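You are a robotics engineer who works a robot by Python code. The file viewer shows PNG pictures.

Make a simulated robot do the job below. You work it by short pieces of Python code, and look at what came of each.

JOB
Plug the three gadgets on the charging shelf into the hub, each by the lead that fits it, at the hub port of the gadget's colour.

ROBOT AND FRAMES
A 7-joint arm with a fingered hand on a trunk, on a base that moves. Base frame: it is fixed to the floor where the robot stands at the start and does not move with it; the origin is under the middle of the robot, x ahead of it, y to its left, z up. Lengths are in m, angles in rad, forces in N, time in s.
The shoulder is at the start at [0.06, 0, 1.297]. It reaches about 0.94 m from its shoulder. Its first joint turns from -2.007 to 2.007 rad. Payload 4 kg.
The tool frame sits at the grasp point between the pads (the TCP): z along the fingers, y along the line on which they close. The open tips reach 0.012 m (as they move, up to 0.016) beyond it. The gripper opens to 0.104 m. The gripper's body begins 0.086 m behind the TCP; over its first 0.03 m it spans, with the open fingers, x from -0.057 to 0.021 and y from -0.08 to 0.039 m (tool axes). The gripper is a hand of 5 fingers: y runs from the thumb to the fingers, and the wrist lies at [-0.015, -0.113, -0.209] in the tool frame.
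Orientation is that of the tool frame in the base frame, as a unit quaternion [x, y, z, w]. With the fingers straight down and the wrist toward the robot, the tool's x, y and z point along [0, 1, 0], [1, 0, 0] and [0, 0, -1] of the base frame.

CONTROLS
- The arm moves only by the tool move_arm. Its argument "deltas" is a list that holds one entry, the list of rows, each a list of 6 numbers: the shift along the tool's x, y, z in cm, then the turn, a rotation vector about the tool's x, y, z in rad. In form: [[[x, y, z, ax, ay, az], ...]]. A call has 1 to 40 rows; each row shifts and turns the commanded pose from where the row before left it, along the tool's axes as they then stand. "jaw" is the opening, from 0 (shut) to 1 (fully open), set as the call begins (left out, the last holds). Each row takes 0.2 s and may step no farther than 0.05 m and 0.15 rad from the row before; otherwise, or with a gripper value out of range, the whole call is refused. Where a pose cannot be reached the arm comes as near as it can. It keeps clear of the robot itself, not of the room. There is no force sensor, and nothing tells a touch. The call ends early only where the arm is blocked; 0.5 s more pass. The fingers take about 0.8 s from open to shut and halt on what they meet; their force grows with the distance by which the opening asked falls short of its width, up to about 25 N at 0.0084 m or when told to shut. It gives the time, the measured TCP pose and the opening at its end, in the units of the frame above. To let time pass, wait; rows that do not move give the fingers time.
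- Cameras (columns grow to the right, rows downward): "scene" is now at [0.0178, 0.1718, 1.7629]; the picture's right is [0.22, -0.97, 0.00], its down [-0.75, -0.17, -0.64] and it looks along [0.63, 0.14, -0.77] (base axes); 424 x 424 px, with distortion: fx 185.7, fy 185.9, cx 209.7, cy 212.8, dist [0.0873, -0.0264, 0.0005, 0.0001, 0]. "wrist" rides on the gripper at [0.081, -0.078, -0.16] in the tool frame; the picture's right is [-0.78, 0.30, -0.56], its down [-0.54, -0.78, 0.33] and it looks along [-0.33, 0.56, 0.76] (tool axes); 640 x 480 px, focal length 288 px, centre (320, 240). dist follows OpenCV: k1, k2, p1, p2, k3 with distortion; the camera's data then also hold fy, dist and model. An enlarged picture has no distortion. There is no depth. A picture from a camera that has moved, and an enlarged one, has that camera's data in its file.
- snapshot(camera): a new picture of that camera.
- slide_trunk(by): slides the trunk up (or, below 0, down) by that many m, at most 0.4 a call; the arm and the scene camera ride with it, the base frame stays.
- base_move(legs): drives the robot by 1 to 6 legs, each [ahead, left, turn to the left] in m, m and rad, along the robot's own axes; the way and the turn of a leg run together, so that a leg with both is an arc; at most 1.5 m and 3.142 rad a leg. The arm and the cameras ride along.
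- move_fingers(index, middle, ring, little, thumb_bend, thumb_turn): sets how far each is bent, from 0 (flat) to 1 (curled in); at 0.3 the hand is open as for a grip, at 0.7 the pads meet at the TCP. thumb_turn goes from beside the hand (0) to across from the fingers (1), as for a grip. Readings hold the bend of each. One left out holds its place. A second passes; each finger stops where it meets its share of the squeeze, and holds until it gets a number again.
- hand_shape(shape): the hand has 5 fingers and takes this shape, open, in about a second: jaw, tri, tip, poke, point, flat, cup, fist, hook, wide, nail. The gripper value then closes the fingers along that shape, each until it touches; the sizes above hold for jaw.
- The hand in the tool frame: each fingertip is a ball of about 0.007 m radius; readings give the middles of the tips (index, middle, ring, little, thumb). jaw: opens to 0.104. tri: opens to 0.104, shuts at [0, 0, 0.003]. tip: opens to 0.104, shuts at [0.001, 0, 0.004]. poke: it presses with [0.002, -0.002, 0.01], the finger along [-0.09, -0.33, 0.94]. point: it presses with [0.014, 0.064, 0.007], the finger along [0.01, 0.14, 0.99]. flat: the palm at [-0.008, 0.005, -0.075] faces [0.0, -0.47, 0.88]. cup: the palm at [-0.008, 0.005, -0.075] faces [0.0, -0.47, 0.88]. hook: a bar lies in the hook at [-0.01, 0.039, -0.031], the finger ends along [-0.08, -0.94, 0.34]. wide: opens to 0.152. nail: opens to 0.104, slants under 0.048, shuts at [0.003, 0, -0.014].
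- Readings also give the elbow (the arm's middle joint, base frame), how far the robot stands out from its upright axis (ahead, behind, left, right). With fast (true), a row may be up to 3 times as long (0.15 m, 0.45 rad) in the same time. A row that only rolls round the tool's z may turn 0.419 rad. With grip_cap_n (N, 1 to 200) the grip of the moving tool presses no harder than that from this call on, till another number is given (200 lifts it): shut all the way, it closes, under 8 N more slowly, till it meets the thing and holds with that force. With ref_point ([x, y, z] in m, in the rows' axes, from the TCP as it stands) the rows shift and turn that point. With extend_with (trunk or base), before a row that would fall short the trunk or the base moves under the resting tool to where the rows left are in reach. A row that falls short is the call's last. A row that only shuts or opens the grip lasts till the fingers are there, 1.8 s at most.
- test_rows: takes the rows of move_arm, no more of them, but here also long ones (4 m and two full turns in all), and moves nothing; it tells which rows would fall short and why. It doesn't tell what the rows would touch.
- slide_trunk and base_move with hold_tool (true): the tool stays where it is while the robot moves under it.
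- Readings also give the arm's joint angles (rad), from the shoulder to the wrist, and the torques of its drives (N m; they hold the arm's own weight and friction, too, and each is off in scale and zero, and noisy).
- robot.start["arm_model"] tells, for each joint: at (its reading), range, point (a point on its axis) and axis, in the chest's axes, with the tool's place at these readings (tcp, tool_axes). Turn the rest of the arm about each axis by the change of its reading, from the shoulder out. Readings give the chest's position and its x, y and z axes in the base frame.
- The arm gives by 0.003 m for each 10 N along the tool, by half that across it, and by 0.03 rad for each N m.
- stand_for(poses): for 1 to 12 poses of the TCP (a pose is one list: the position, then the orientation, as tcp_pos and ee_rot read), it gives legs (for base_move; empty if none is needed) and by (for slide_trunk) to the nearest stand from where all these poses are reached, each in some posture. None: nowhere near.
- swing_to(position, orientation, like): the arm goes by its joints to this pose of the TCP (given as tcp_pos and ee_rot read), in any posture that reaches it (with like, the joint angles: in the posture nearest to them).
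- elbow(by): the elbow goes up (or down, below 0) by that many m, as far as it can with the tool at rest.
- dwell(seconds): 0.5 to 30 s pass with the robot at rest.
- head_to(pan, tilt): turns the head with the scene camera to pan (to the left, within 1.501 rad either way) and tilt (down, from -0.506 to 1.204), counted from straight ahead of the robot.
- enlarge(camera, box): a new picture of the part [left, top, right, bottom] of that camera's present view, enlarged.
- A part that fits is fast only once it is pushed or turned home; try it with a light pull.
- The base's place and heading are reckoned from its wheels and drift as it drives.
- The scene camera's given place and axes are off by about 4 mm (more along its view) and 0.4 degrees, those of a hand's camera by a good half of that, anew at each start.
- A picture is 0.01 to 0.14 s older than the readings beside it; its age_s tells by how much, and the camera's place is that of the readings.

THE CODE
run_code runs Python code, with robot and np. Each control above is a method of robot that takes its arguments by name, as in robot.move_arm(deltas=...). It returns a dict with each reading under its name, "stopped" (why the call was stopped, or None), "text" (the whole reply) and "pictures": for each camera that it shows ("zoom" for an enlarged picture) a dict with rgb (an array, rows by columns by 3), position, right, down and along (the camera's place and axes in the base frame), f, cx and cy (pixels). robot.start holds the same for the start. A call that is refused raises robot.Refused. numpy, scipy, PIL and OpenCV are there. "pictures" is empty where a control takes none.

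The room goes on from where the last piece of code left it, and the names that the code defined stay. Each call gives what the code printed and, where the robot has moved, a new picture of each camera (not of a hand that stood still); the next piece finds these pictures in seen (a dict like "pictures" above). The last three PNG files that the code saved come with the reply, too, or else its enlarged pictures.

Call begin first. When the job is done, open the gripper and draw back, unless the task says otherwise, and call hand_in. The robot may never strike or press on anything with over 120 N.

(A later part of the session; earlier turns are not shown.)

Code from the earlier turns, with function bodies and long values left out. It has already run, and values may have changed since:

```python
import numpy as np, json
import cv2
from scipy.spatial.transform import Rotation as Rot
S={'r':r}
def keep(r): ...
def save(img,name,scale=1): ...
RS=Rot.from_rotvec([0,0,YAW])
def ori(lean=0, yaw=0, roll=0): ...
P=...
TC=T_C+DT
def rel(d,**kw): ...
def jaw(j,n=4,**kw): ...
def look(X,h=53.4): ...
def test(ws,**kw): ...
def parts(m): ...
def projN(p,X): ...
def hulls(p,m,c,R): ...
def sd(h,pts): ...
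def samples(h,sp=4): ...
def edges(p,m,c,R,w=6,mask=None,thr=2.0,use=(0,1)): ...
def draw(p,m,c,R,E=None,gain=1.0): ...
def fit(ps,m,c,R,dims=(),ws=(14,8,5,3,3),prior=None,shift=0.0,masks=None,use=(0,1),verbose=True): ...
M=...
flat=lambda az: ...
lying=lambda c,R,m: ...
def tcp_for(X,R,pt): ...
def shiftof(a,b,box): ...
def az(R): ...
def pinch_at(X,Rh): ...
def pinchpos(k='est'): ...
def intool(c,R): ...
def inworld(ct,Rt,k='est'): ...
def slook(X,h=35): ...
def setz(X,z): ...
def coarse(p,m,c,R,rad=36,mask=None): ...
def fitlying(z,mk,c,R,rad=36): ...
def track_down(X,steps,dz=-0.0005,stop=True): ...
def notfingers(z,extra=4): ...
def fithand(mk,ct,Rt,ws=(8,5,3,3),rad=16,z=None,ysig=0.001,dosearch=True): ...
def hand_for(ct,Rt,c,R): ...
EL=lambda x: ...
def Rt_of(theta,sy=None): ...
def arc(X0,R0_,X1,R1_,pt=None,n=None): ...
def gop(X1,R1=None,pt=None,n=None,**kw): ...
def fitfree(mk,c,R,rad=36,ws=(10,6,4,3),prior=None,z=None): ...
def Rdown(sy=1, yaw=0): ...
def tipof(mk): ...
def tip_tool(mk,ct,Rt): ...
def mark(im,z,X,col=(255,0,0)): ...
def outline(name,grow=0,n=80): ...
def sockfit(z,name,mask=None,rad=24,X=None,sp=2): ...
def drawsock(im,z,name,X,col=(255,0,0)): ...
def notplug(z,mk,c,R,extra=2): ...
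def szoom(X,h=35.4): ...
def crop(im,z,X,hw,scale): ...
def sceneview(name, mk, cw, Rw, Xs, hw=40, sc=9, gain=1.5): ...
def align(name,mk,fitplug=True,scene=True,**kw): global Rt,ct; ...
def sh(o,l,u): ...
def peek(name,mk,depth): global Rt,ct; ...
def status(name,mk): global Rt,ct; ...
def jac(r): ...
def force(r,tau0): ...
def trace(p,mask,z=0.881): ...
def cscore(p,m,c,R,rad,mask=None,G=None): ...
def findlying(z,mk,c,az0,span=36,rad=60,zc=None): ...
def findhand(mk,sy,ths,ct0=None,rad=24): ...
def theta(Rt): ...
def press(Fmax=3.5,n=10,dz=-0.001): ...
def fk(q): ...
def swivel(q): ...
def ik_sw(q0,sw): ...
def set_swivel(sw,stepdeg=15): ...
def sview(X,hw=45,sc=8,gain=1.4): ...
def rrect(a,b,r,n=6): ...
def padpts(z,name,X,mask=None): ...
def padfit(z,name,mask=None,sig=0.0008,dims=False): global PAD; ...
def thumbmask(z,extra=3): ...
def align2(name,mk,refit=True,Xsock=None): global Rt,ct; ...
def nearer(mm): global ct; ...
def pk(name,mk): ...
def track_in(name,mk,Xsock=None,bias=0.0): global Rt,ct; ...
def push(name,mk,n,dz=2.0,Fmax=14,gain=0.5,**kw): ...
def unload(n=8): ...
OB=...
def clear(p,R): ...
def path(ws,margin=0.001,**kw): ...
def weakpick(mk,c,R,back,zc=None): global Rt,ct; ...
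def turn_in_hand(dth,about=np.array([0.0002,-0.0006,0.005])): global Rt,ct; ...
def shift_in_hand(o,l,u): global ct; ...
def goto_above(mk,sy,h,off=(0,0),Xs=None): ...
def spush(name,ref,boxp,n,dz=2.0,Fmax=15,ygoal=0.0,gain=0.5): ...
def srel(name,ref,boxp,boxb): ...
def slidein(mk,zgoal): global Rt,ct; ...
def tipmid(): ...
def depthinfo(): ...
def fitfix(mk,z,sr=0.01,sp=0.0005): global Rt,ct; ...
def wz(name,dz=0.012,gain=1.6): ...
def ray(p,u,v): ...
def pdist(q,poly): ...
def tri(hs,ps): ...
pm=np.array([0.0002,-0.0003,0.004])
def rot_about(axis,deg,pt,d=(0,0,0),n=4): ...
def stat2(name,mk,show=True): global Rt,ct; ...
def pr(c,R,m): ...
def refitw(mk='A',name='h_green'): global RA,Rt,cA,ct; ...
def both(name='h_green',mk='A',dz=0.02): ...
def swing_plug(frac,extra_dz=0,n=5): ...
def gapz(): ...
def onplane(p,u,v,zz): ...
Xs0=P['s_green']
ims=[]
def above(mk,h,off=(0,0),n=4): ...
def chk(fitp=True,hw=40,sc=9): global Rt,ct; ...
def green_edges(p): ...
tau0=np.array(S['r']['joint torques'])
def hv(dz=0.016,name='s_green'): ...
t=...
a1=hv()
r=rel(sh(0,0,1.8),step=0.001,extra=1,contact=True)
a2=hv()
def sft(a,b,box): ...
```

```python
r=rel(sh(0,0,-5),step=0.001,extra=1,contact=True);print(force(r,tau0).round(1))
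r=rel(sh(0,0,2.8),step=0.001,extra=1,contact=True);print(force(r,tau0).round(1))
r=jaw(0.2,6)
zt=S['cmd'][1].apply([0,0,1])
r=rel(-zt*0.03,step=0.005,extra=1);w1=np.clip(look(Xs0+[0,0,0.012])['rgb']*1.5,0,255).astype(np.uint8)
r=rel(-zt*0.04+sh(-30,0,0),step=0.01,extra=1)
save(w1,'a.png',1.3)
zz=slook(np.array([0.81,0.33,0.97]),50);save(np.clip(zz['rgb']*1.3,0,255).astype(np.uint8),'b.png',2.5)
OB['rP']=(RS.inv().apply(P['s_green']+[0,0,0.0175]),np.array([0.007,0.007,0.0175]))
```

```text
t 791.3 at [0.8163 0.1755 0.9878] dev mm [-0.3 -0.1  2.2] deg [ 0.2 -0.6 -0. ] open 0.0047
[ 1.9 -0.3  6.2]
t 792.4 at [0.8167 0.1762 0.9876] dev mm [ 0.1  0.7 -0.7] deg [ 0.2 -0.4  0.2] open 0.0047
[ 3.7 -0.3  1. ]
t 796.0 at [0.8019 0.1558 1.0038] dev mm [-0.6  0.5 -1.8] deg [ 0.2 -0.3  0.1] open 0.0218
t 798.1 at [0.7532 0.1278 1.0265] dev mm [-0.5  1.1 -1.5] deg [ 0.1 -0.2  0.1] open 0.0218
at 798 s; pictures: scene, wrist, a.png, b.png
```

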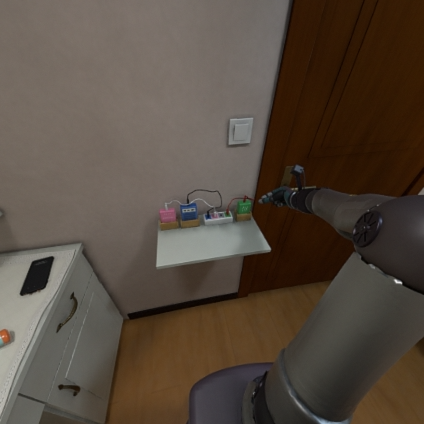

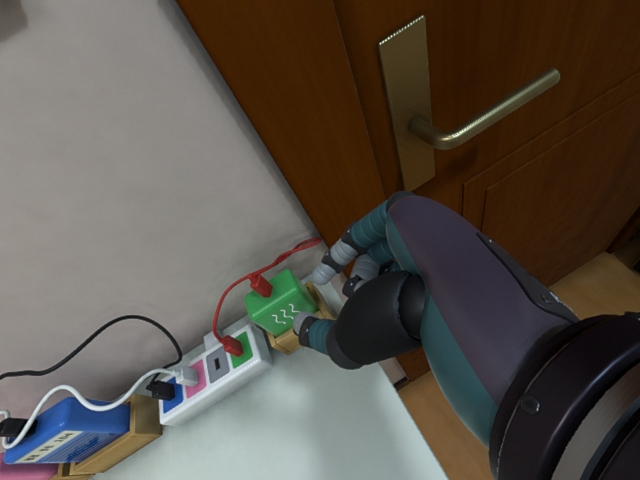

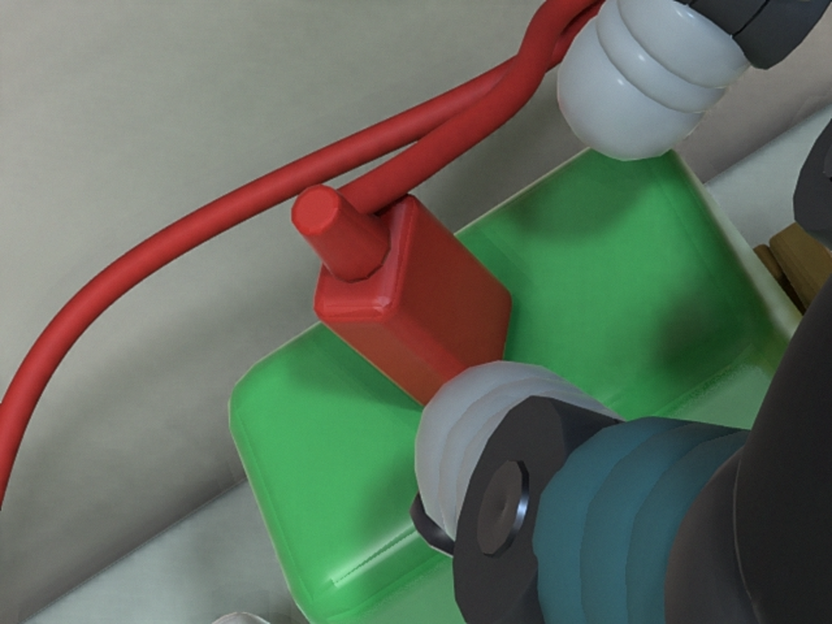

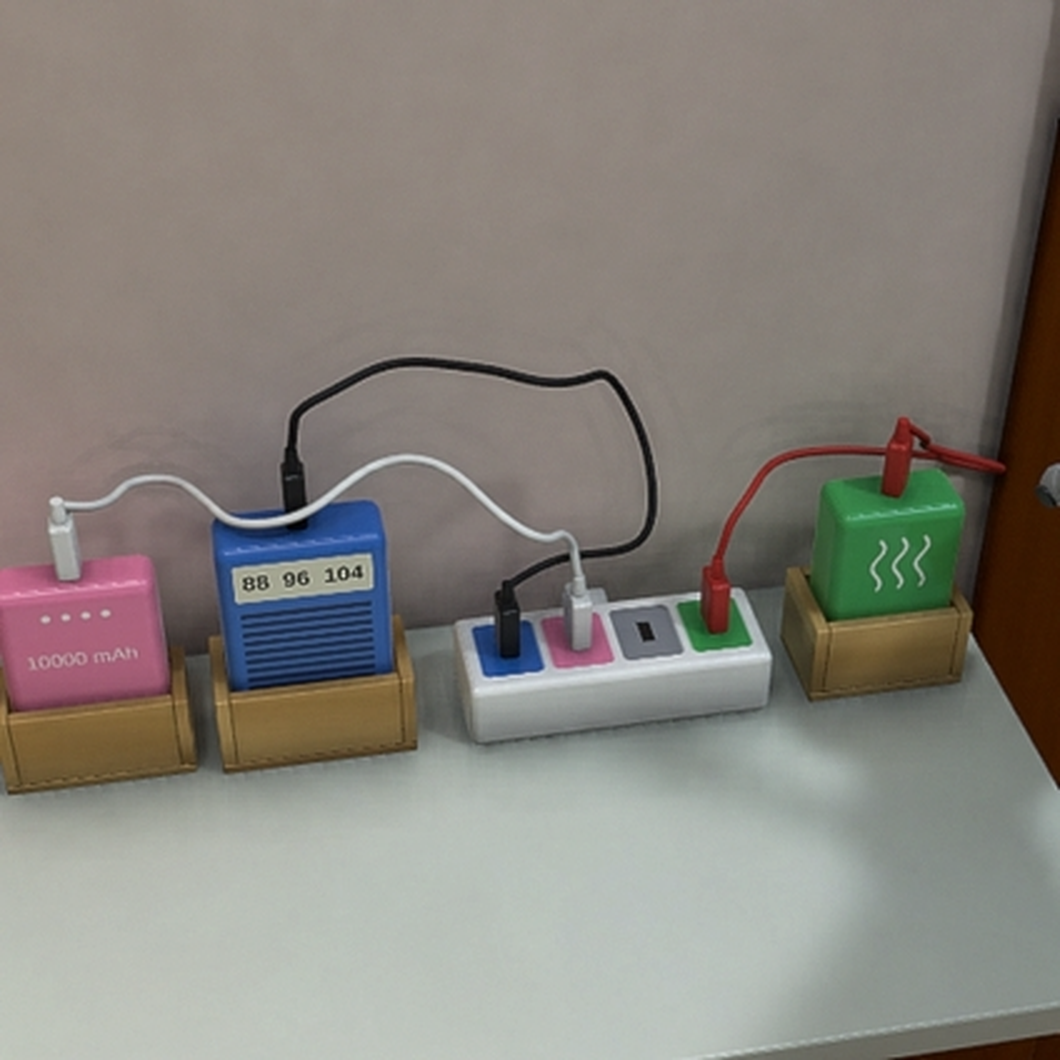

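```python
cp,cR=S['cmd'];Xa=np.array([0.67,0.22,1.01]);Xb=np.array([0.70,0.27,0.93])
test(arc(cp+cR.apply(pm),cR,Xa,ori(10,0),pm,5)+arc(Xa,ori(10,0),Xb,ori(-48,0),pm,5))
r=gop(Xa,ori(10,0),pt=pm,n=14)
r=gop(setz(Xb,0.97),ori(-48,0),pt=pm,n=14)
r=gop(Xb,ori(-48,0),pt=pm,n=5,extra=2);print(r['joint angles'],r['elbow'])
ims=[]
for nm,mk in (('h_blue','A'),('h_pink','A'),('h_green','A')):
    z=look(P[nm]+[0,0,0.008],40);ims.append(np.clip(z['rgb']*1.5,0,255).astype(np.uint8))
save(np.hstack(ims),'a.png',1.0)
```

```text
would fall short: row 12, 13, 14, 15 (row 12: the arm would meet the robot's body; short by 0.01 m and 0.105 rad; another posture of the arm reaches the last pose; with extend_with the robot looks for a place from which the rows are in reach)
fingertips at the last pose, as now bent (base frame): [[0.715, 0.262, 0.93], [0.717, 0.307, 0.898], [0.724, 0.325, 0.902], [0.73, 0.336, 0.907], [0.684, 0.281, 0.93]]
t 805.1 at [0.6704 0.2245 1.0101] dev mm [-1.8  1.3 -0.7] deg [-0.1 -0.   0. ] open 0.0218
Traceback (most recent call last):
  File "code194", line 5, in <module>
    r=gop(setz(Xb,0.97),ori(-48,0),pt=pm,n=14)
  File "code40", line 10, in gop
    pt=PC if pt is None else pt;cp,cR=S['cmd'];return path(arc(cp+cR.apply(pt),cR,X1,cR if R1 is None else R1,pt,n),**kw)
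                                                      ~~~~^^^^^^^^^^^^^^^^^^^^^^^^^^^^^^^^^^^^^^^^^^^^^^^^^^^^^^^^^^^^^^^
  File "code86", line 28, in path
    if worst[0]<margin: raise RuntimeError('clearance %.4f to %s (sphere %d)'%worst)
                        ^^^^^^^^^^^^^^^^^^^^^^^^^^^^^^^^^^^^^^^^^^^^^^^^^^^^^^^^^^^^
RuntimeError: clearance -0.0448 to shelf (sphere 3)
at 805 s; pictures: scene, wrist
```

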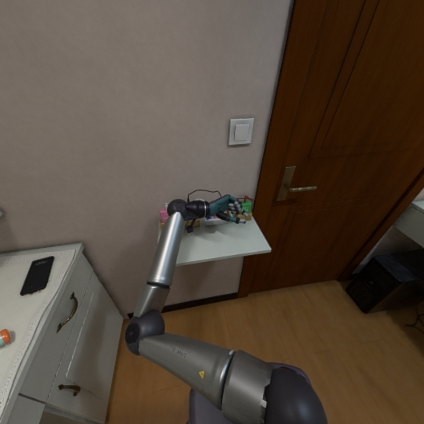

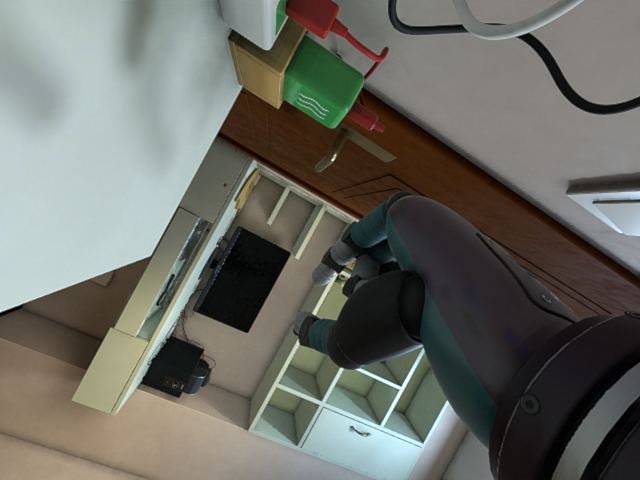

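```python
print(S['r']['text']);cp,cR=S['cmd'];print(cR.as_matrix().round(2),'cam',cp+cR.apply(TC),'wrist',cp+cR.apply([-0.015,-0.113,-0.209]),clear(cp,cR))
zz=slook(np.array([0.78,0.35,0.97]),55);save(np.clip(zz['rgb']*1.3,0,255).astype(np.uint8),'b.png',2.5)
```

```text
clock: 805.1
tcp_pos: [0.6694, 0.2242, 1.0105]
ee_rot: [0.667, 0.376, -0.56, 0.317]
opening: 0.0218
shape: tip
bend: [0.61, 0.93, 0.95, 0.96, 0.62, 1.0]
fingertips: [[-0.0003, 0.0176, 0.0037], [-0.0079, -0.0041, -0.0468], [-0.0241, -0.0079, -0.0566], [-0.0374, -0.0075, -0.0606], [-0.0004, -0.0188, 0.0032]]
joint angles: [-0.993, 1.805, -2.126, 1.473, -2.466, -1.265, 2.656]
joint torques: [0.58, -18.97, -7.94, 2.24, -1.08, 0.85, 0.05]
elbow: [0.3875, 0.5562, 0.8927]
joints allow a turn about the tool's z of: [0.0, -1.745]
trunk travel left (down, up): [-0.552, 0.438]
robot x, y, heading: [0.1436, 0.2715, 0.001]
stands out: [0.61, 0.276, 0.364, 0.276]
chest position: [0.1433, 0.2713, 0.9728]
chest axes: [[1.0, -0.0018, -0.0016], [0.0018, 1.0, -0.0017], [0.0016, 0.0017, 1.0]]
head pan, tilt: [-0.122, 0.681]
[[ 0.09  0.86 -0.51]
 [ 0.15 -0.52 -0.84]
 [-0.98  0.   -0.17]] cam [0.6954 0.4117 0.9565] wrist [0.6803 0.4559 1.0615] (np.float64(0.05051213468831652), 'shelf', np.int64(0))
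at 805 s; pictures: b.png
```

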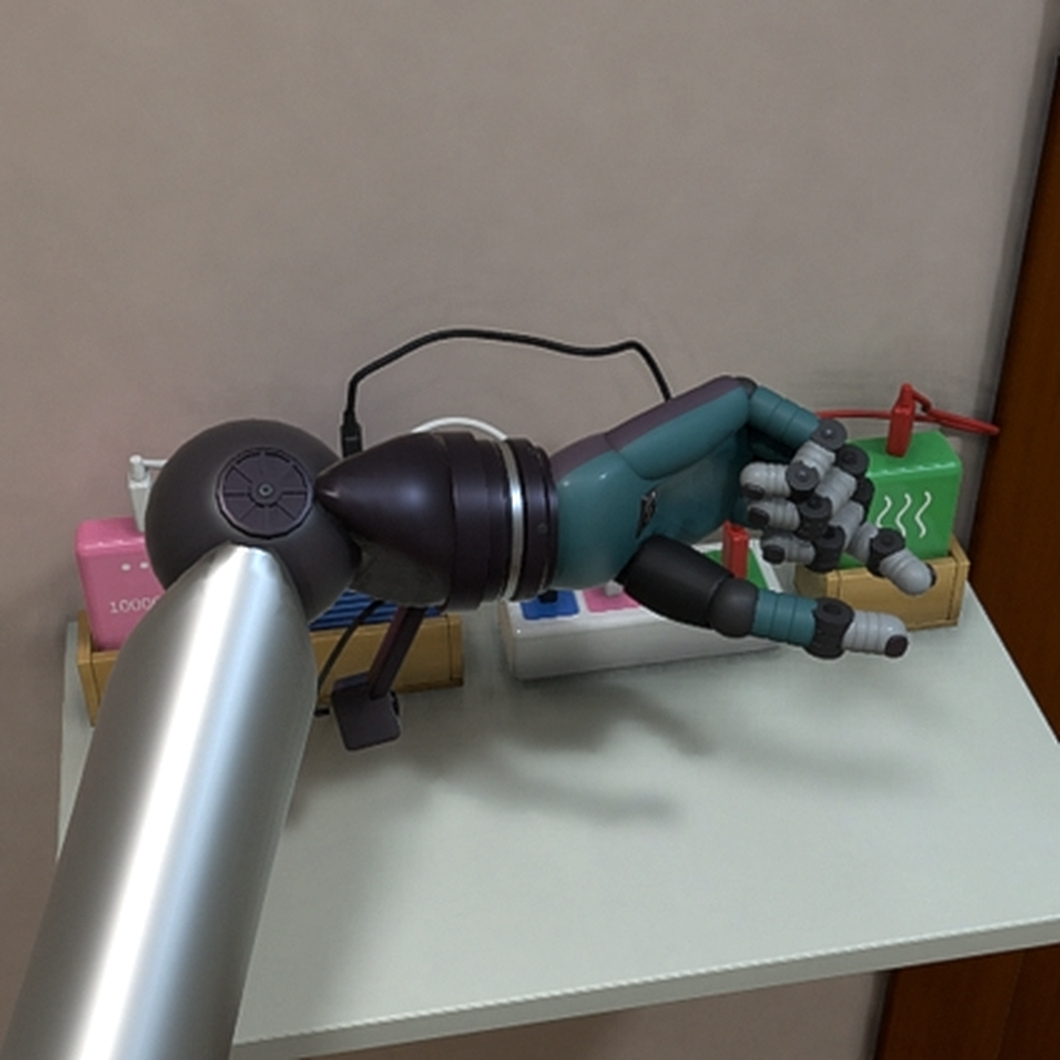

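```python
R0=Rot.from_matrix(np.array([[0,1.,0],[1,0,0],[0,0,-1]]).T);print(ori(0,0).as_matrix().round(2),ori(-38,-45).as_matrix().round(2))
assert abs(ori(-38,-45).as_matrix()-np.array([[0.52,0.75,-0.41],[0.59,-0.66,-0.46],[-0.62,0,-0.79]])).max()<0.01
Xb=np.array([0.71,0.235,0.945]);Rv=ori(-56,0);cp,cR=S['cmd']
test(arc(cp+cR.apply(pm),cR,setz(Xb,1.0),Rv,pm,4)+[(Xb-Rv.apply(pm),Rv)]);print(clear(Xb-Rv.apply(pm),Rv))
r=gop(setz(Xb,1.0),Rv,pt=pm,n=10)
r=gop(Xb,Rv,pt=pm,n=6,extra=2);print(r['joint angles'],r['elbow'])
ims=[]
for nm in ('h_blue','h_pink','h_green'):
    z=look(P[nm]+[0,0,0.008],40);ims.append(np.clip(z['rgb']*1.5,0,255).astype(np.uint8))
save(np.hstack(ims),'a.png',1.0)
```

```text
[[-0.06  1.    0.  ]
 [ 1.    0.06  0.  ]
 [ 0.    0.   -1.  ]] [[ 0.52  0.75 -0.41]
 [ 0.59 -0.66 -0.46]
 [-0.62 -0.   -0.79]]
every row is in reach
fingertips at the last pose, as now bent (base frame): [[0.728, 0.237, 0.945], [0.703, 0.273, 0.98], [0.7, 0.271, 0.999], [0.7, 0.268, 1.012], [0.691, 0.236, 0.946]]
(np.float64(0.05986444970330624), 'rA', np.int64(11))
t 807.6 at [0.7092 0.2393 1.003 ] dev mm [-0.9  1.1  0.6] deg [-0.1 -0.  -0. ] open 0.0218
t 809.2 at [0.7085 0.2388 0.9478] dev mm [-1.6  0.6  0.4] deg [-0.2 -0.   0. ] open 0.0218
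[-1.248, 1.51, -1.84, 1.868, -1.885, -0.709, 2.147] [0.3107, 0.5996, 0.9941]
at 809 s; pictures: scene, wrist, a.png
```

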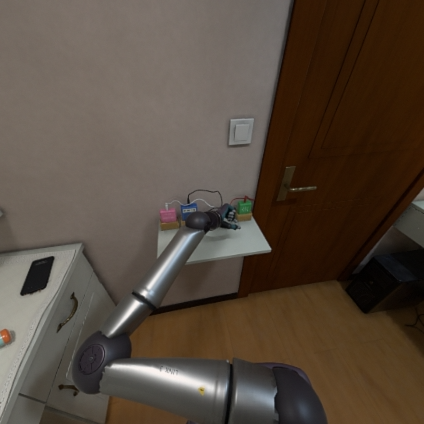

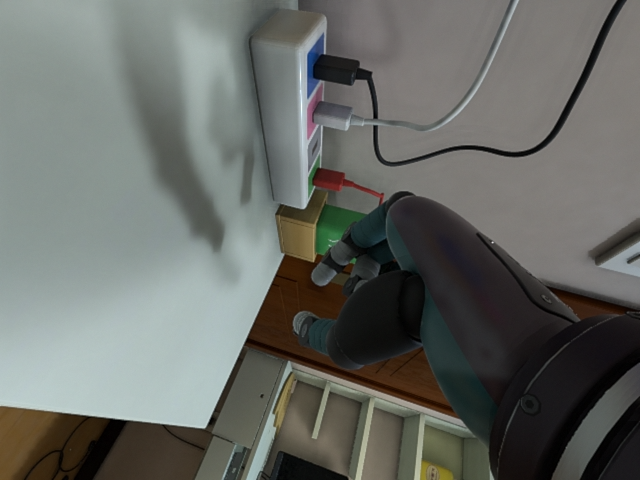

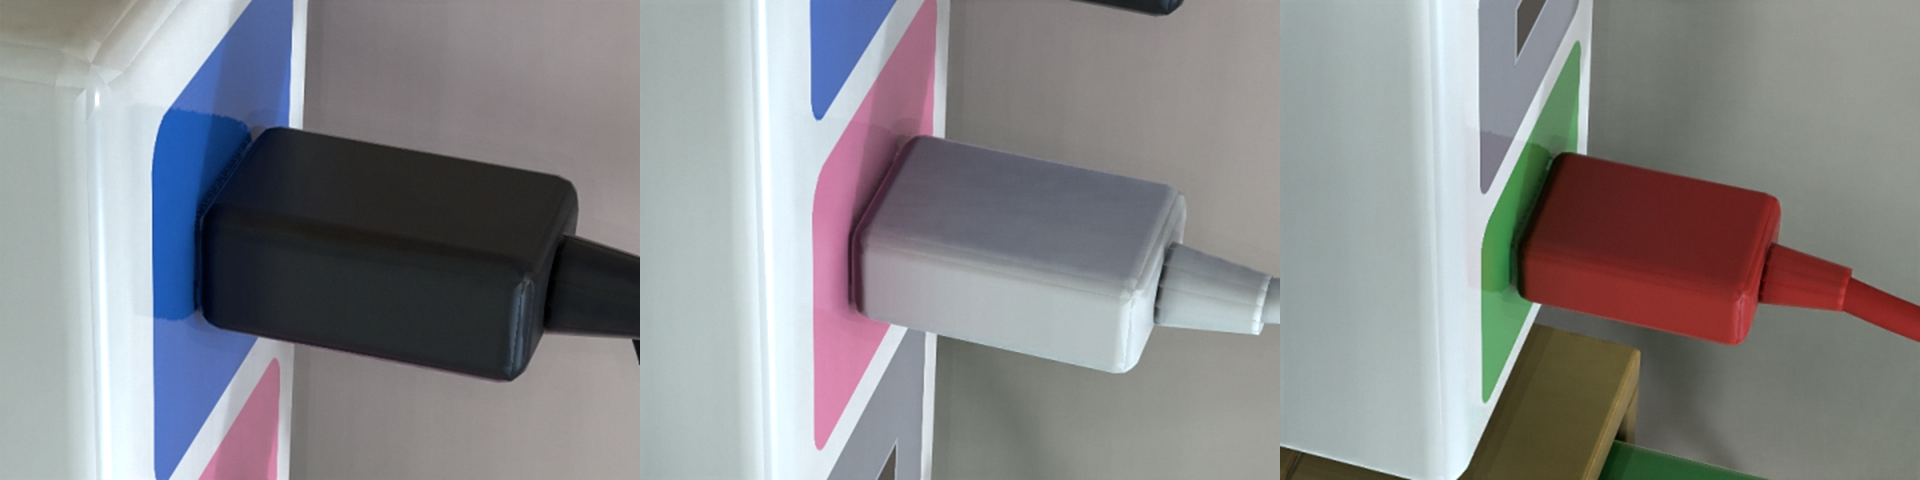

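```python
def height(nm,mk,yaw=0,sy=1):
    z=look(P[nm]+[0,0,0.014],50);R=Rdown(sy,yaw);c=P[nm]+[0,0,0.013];mf=notfingers(z)
    pr=lambda c_,R_,m:np.r_[(c_-c)[:2]/0.0015,np.cross(R_.apply([1,0,0]),[0,0,-1.])[:2]/0.03]
    m,c2,R2,ims=fit([z],M[mk],c,R,prior=pr,ws=(14,8,5,3),masks=[mf],use=(0,2),verbose=False)
    print(nm,'face above map %.1f mm'%((c2+R2.apply([0.013,0,0])-P[nm])[2]*1000),'tilt',np.degrees(RS.inv().apply(R2.apply([1,0,0]))[:2]).round(1))
for nm in ('h_blue','h_pink','h_green'): height(nm,'A')
ims=[]
r=gop(np.array([0.715,0.105,0.975]),Rv,pt=pm,n=12,extra=2);print(r['joint angles'],r['elbow'])
z=look(P['s_green']+[0,0,0.008],40);ims.append(np.clip(z['rgb']*1.5,0,255).astype(np.uint8));height('s_green','rP',-45,-1)
r=gop(np.array([0.70,0.37,0.99]),Rv,pt=pm,n=16,extra=2)
z=look(P['s_blue']+[0,0,0.008],40);ims.append(np.clip(z['rgb']*1.5,0,255).astype(np.uint8));height('s_blue','kB')
r=gop(np.array([0.695,0.45,0.98]),Rv,pt=pm,n=8,extra=2);print(r['joint angles'],r['elbow'])
z=look(P['s_pink']+[0,0,0.008],40);ims.append(np.clip(z['rgb']*1.5,0,255).astype(np.uint8));height('s_pink','wC')
save(np.hstack(ims),'a.png',1.0)
```

```text
h_blue face above map 0.4 mm tilt [0.1 0.1]
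h_pink face above map 0.4 mm tilt [ 1.2 -0.2]
h_green face above map 0.2 mm tilt [-1.4 -0.4]
t 812.1 at [0.7135 0.109  0.9769] dev mm [-1.6  0.8 -0.5] deg [-0.  -0.2  0. ] open 0.0218
[-0.998, 1.239, -1.747, 1.89, -1.655, -0.539, 1.639] [0.383, 0.5483, 1.0888]
s_green face above map 0.5 mm tilt [ 0.4 -0.3]
t 815.9 at [0.701  0.3747 0.9913] dev mm [ 0.9  1.5 -1.1] deg [-0.1 -0.1 -0. ] open 0.0218
s_blue face above map 0.6 mm tilt [ 0.7 -0.6]
t 818.0 at [0.6943 0.4551 0.9815] dev mm [-0.8  1.9 -0.9] deg [-0.1 -0.1 -0. ] open 0.0218
[-1.405, 1.632, -2.065, 1.463, -2.171, -1.194, 2.674] [0.2579, 0.6126, 0.9493]
s_pink face above map -0.2 mm tilt [ 0.5 -1.2]
at 818 s; pictures: scene, wrist, a.png
```

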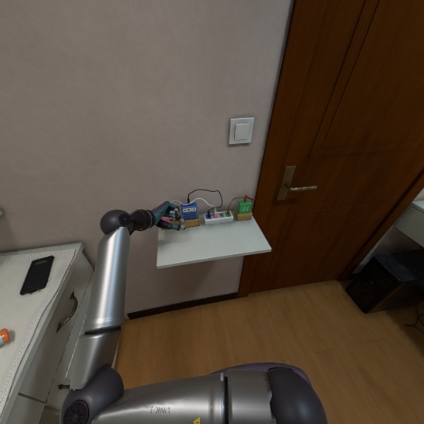

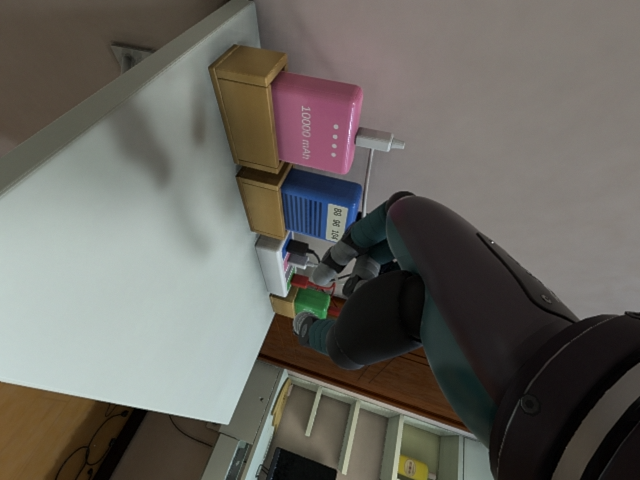

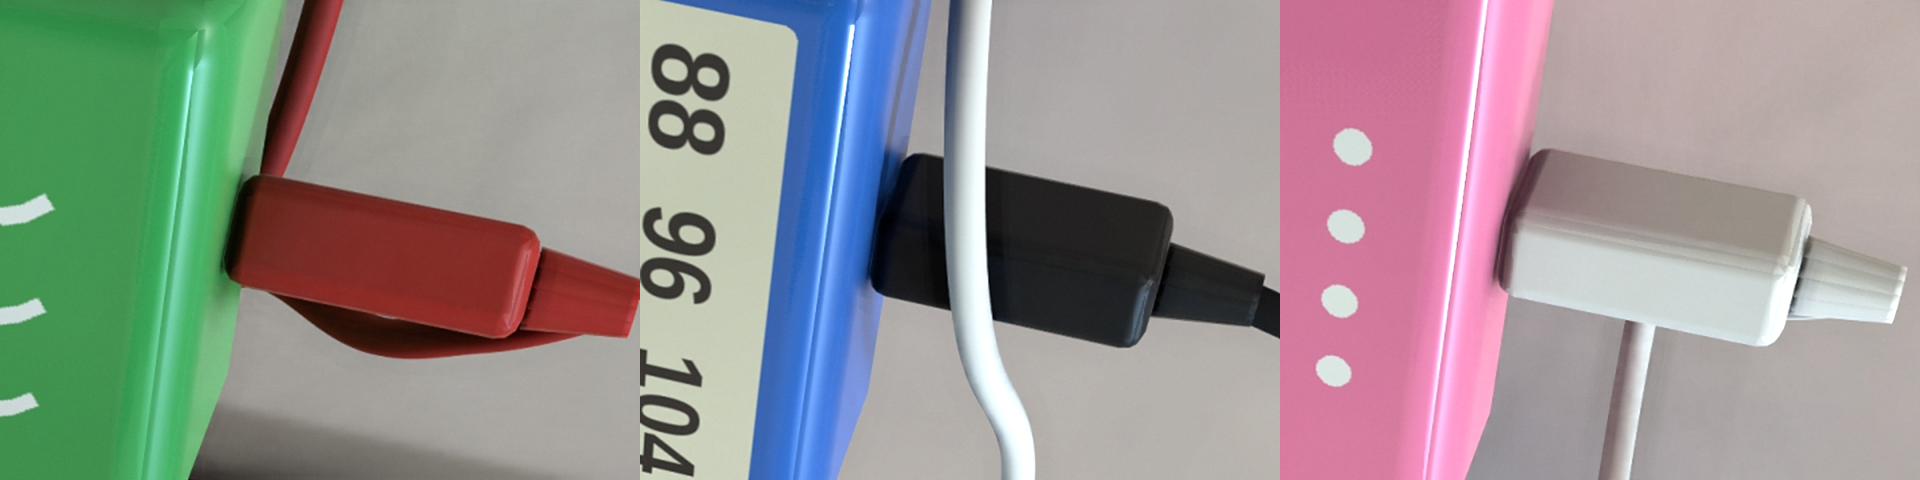

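```python
cp,cR=S['cmd'];Xa=np.array([0.63,0.25,1.06]);Xb=np.array([0.54,0.12,1.08])
test(arc(cp+cR.apply(pm),cR,Xa,ori(-30,0),pm,5)+arc(Xa,ori(-30,0),Xb,ori(-15,0),pm,4))
r=gop(Xa,ori(-30,0),pt=pm,n=16)
r=gop(Xb,ori(-15,0),pt=pm,n=12,extra=1)
r=jaw(1.0,6,grip_cap_n=200)
r=keep(robot.dwell(seconds=3));print(r['tcp_pos'],r['opening'],r['elbow'],r['stopped'])
zz=slook(np.array([0.79,0.33,0.96]),60);save(np.clip(zz['rgb']*1.3,0,255).astype(np.uint8),'b.png',2.5)
```

```text
every row is in reach
fingertips at the last pose, as now bent (base frame): [[0.559, 0.121, 1.079], [0.536, 0.125, 1.131], [0.534, 0.11, 1.144], [0.534, 0.1, 1.152], [0.522, 0.119, 1.08]]
t 821.7 at [0.6302 0.2523 1.0622] dev mm [-0.   0.4 -1.3] deg [ 0.1 -0.2  0.3] open 0.0218
t 824.6 at [0.541  0.1198 1.0825] dev mm [ 0.7 -1.  -1.4] deg [0.2 0.2 0.2] open 0.0218
[0.5414, 0.1204, 1.0832] 0.0976 [0.2783, 0.4684, 1.2518] None
at 835 s; pictures: scene, wrist, b.png
```

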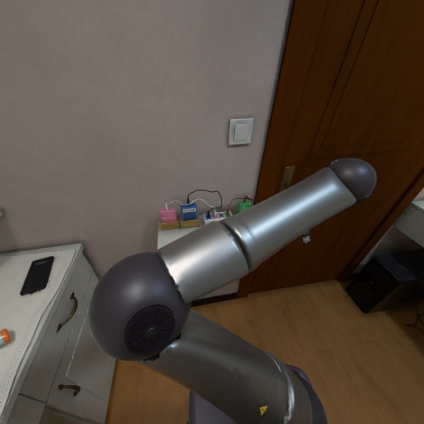

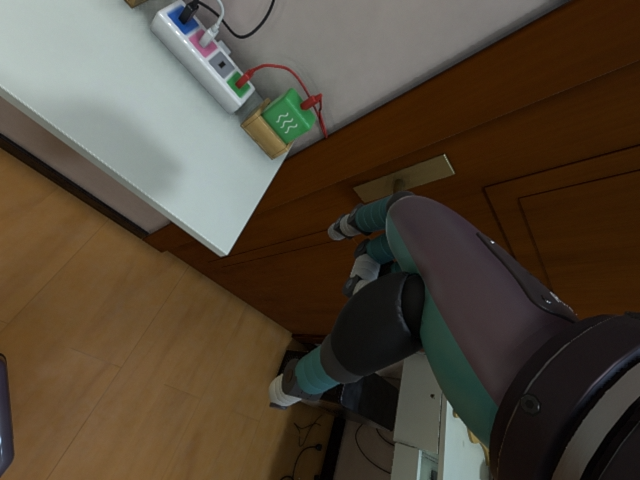

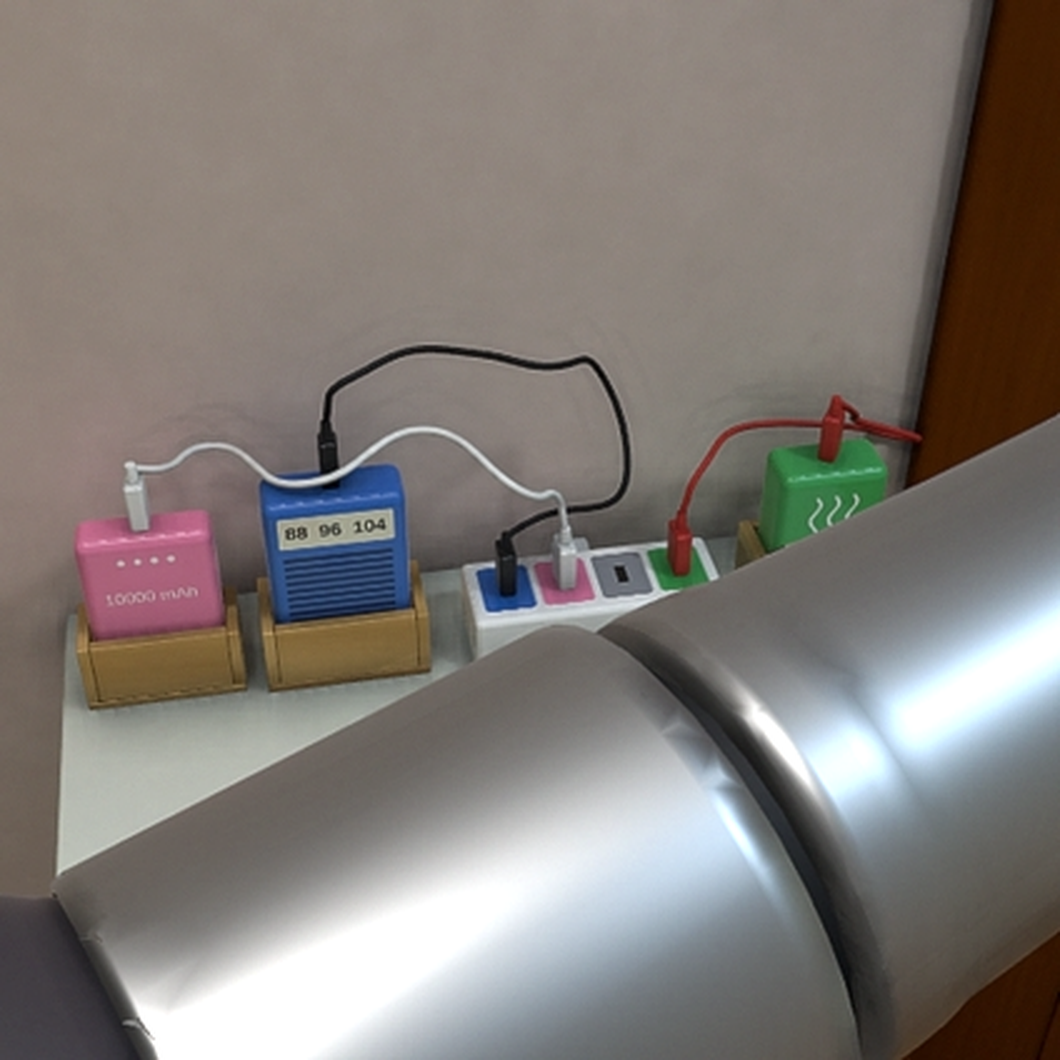

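Request:
hand_in()

```text
Handed in.
```

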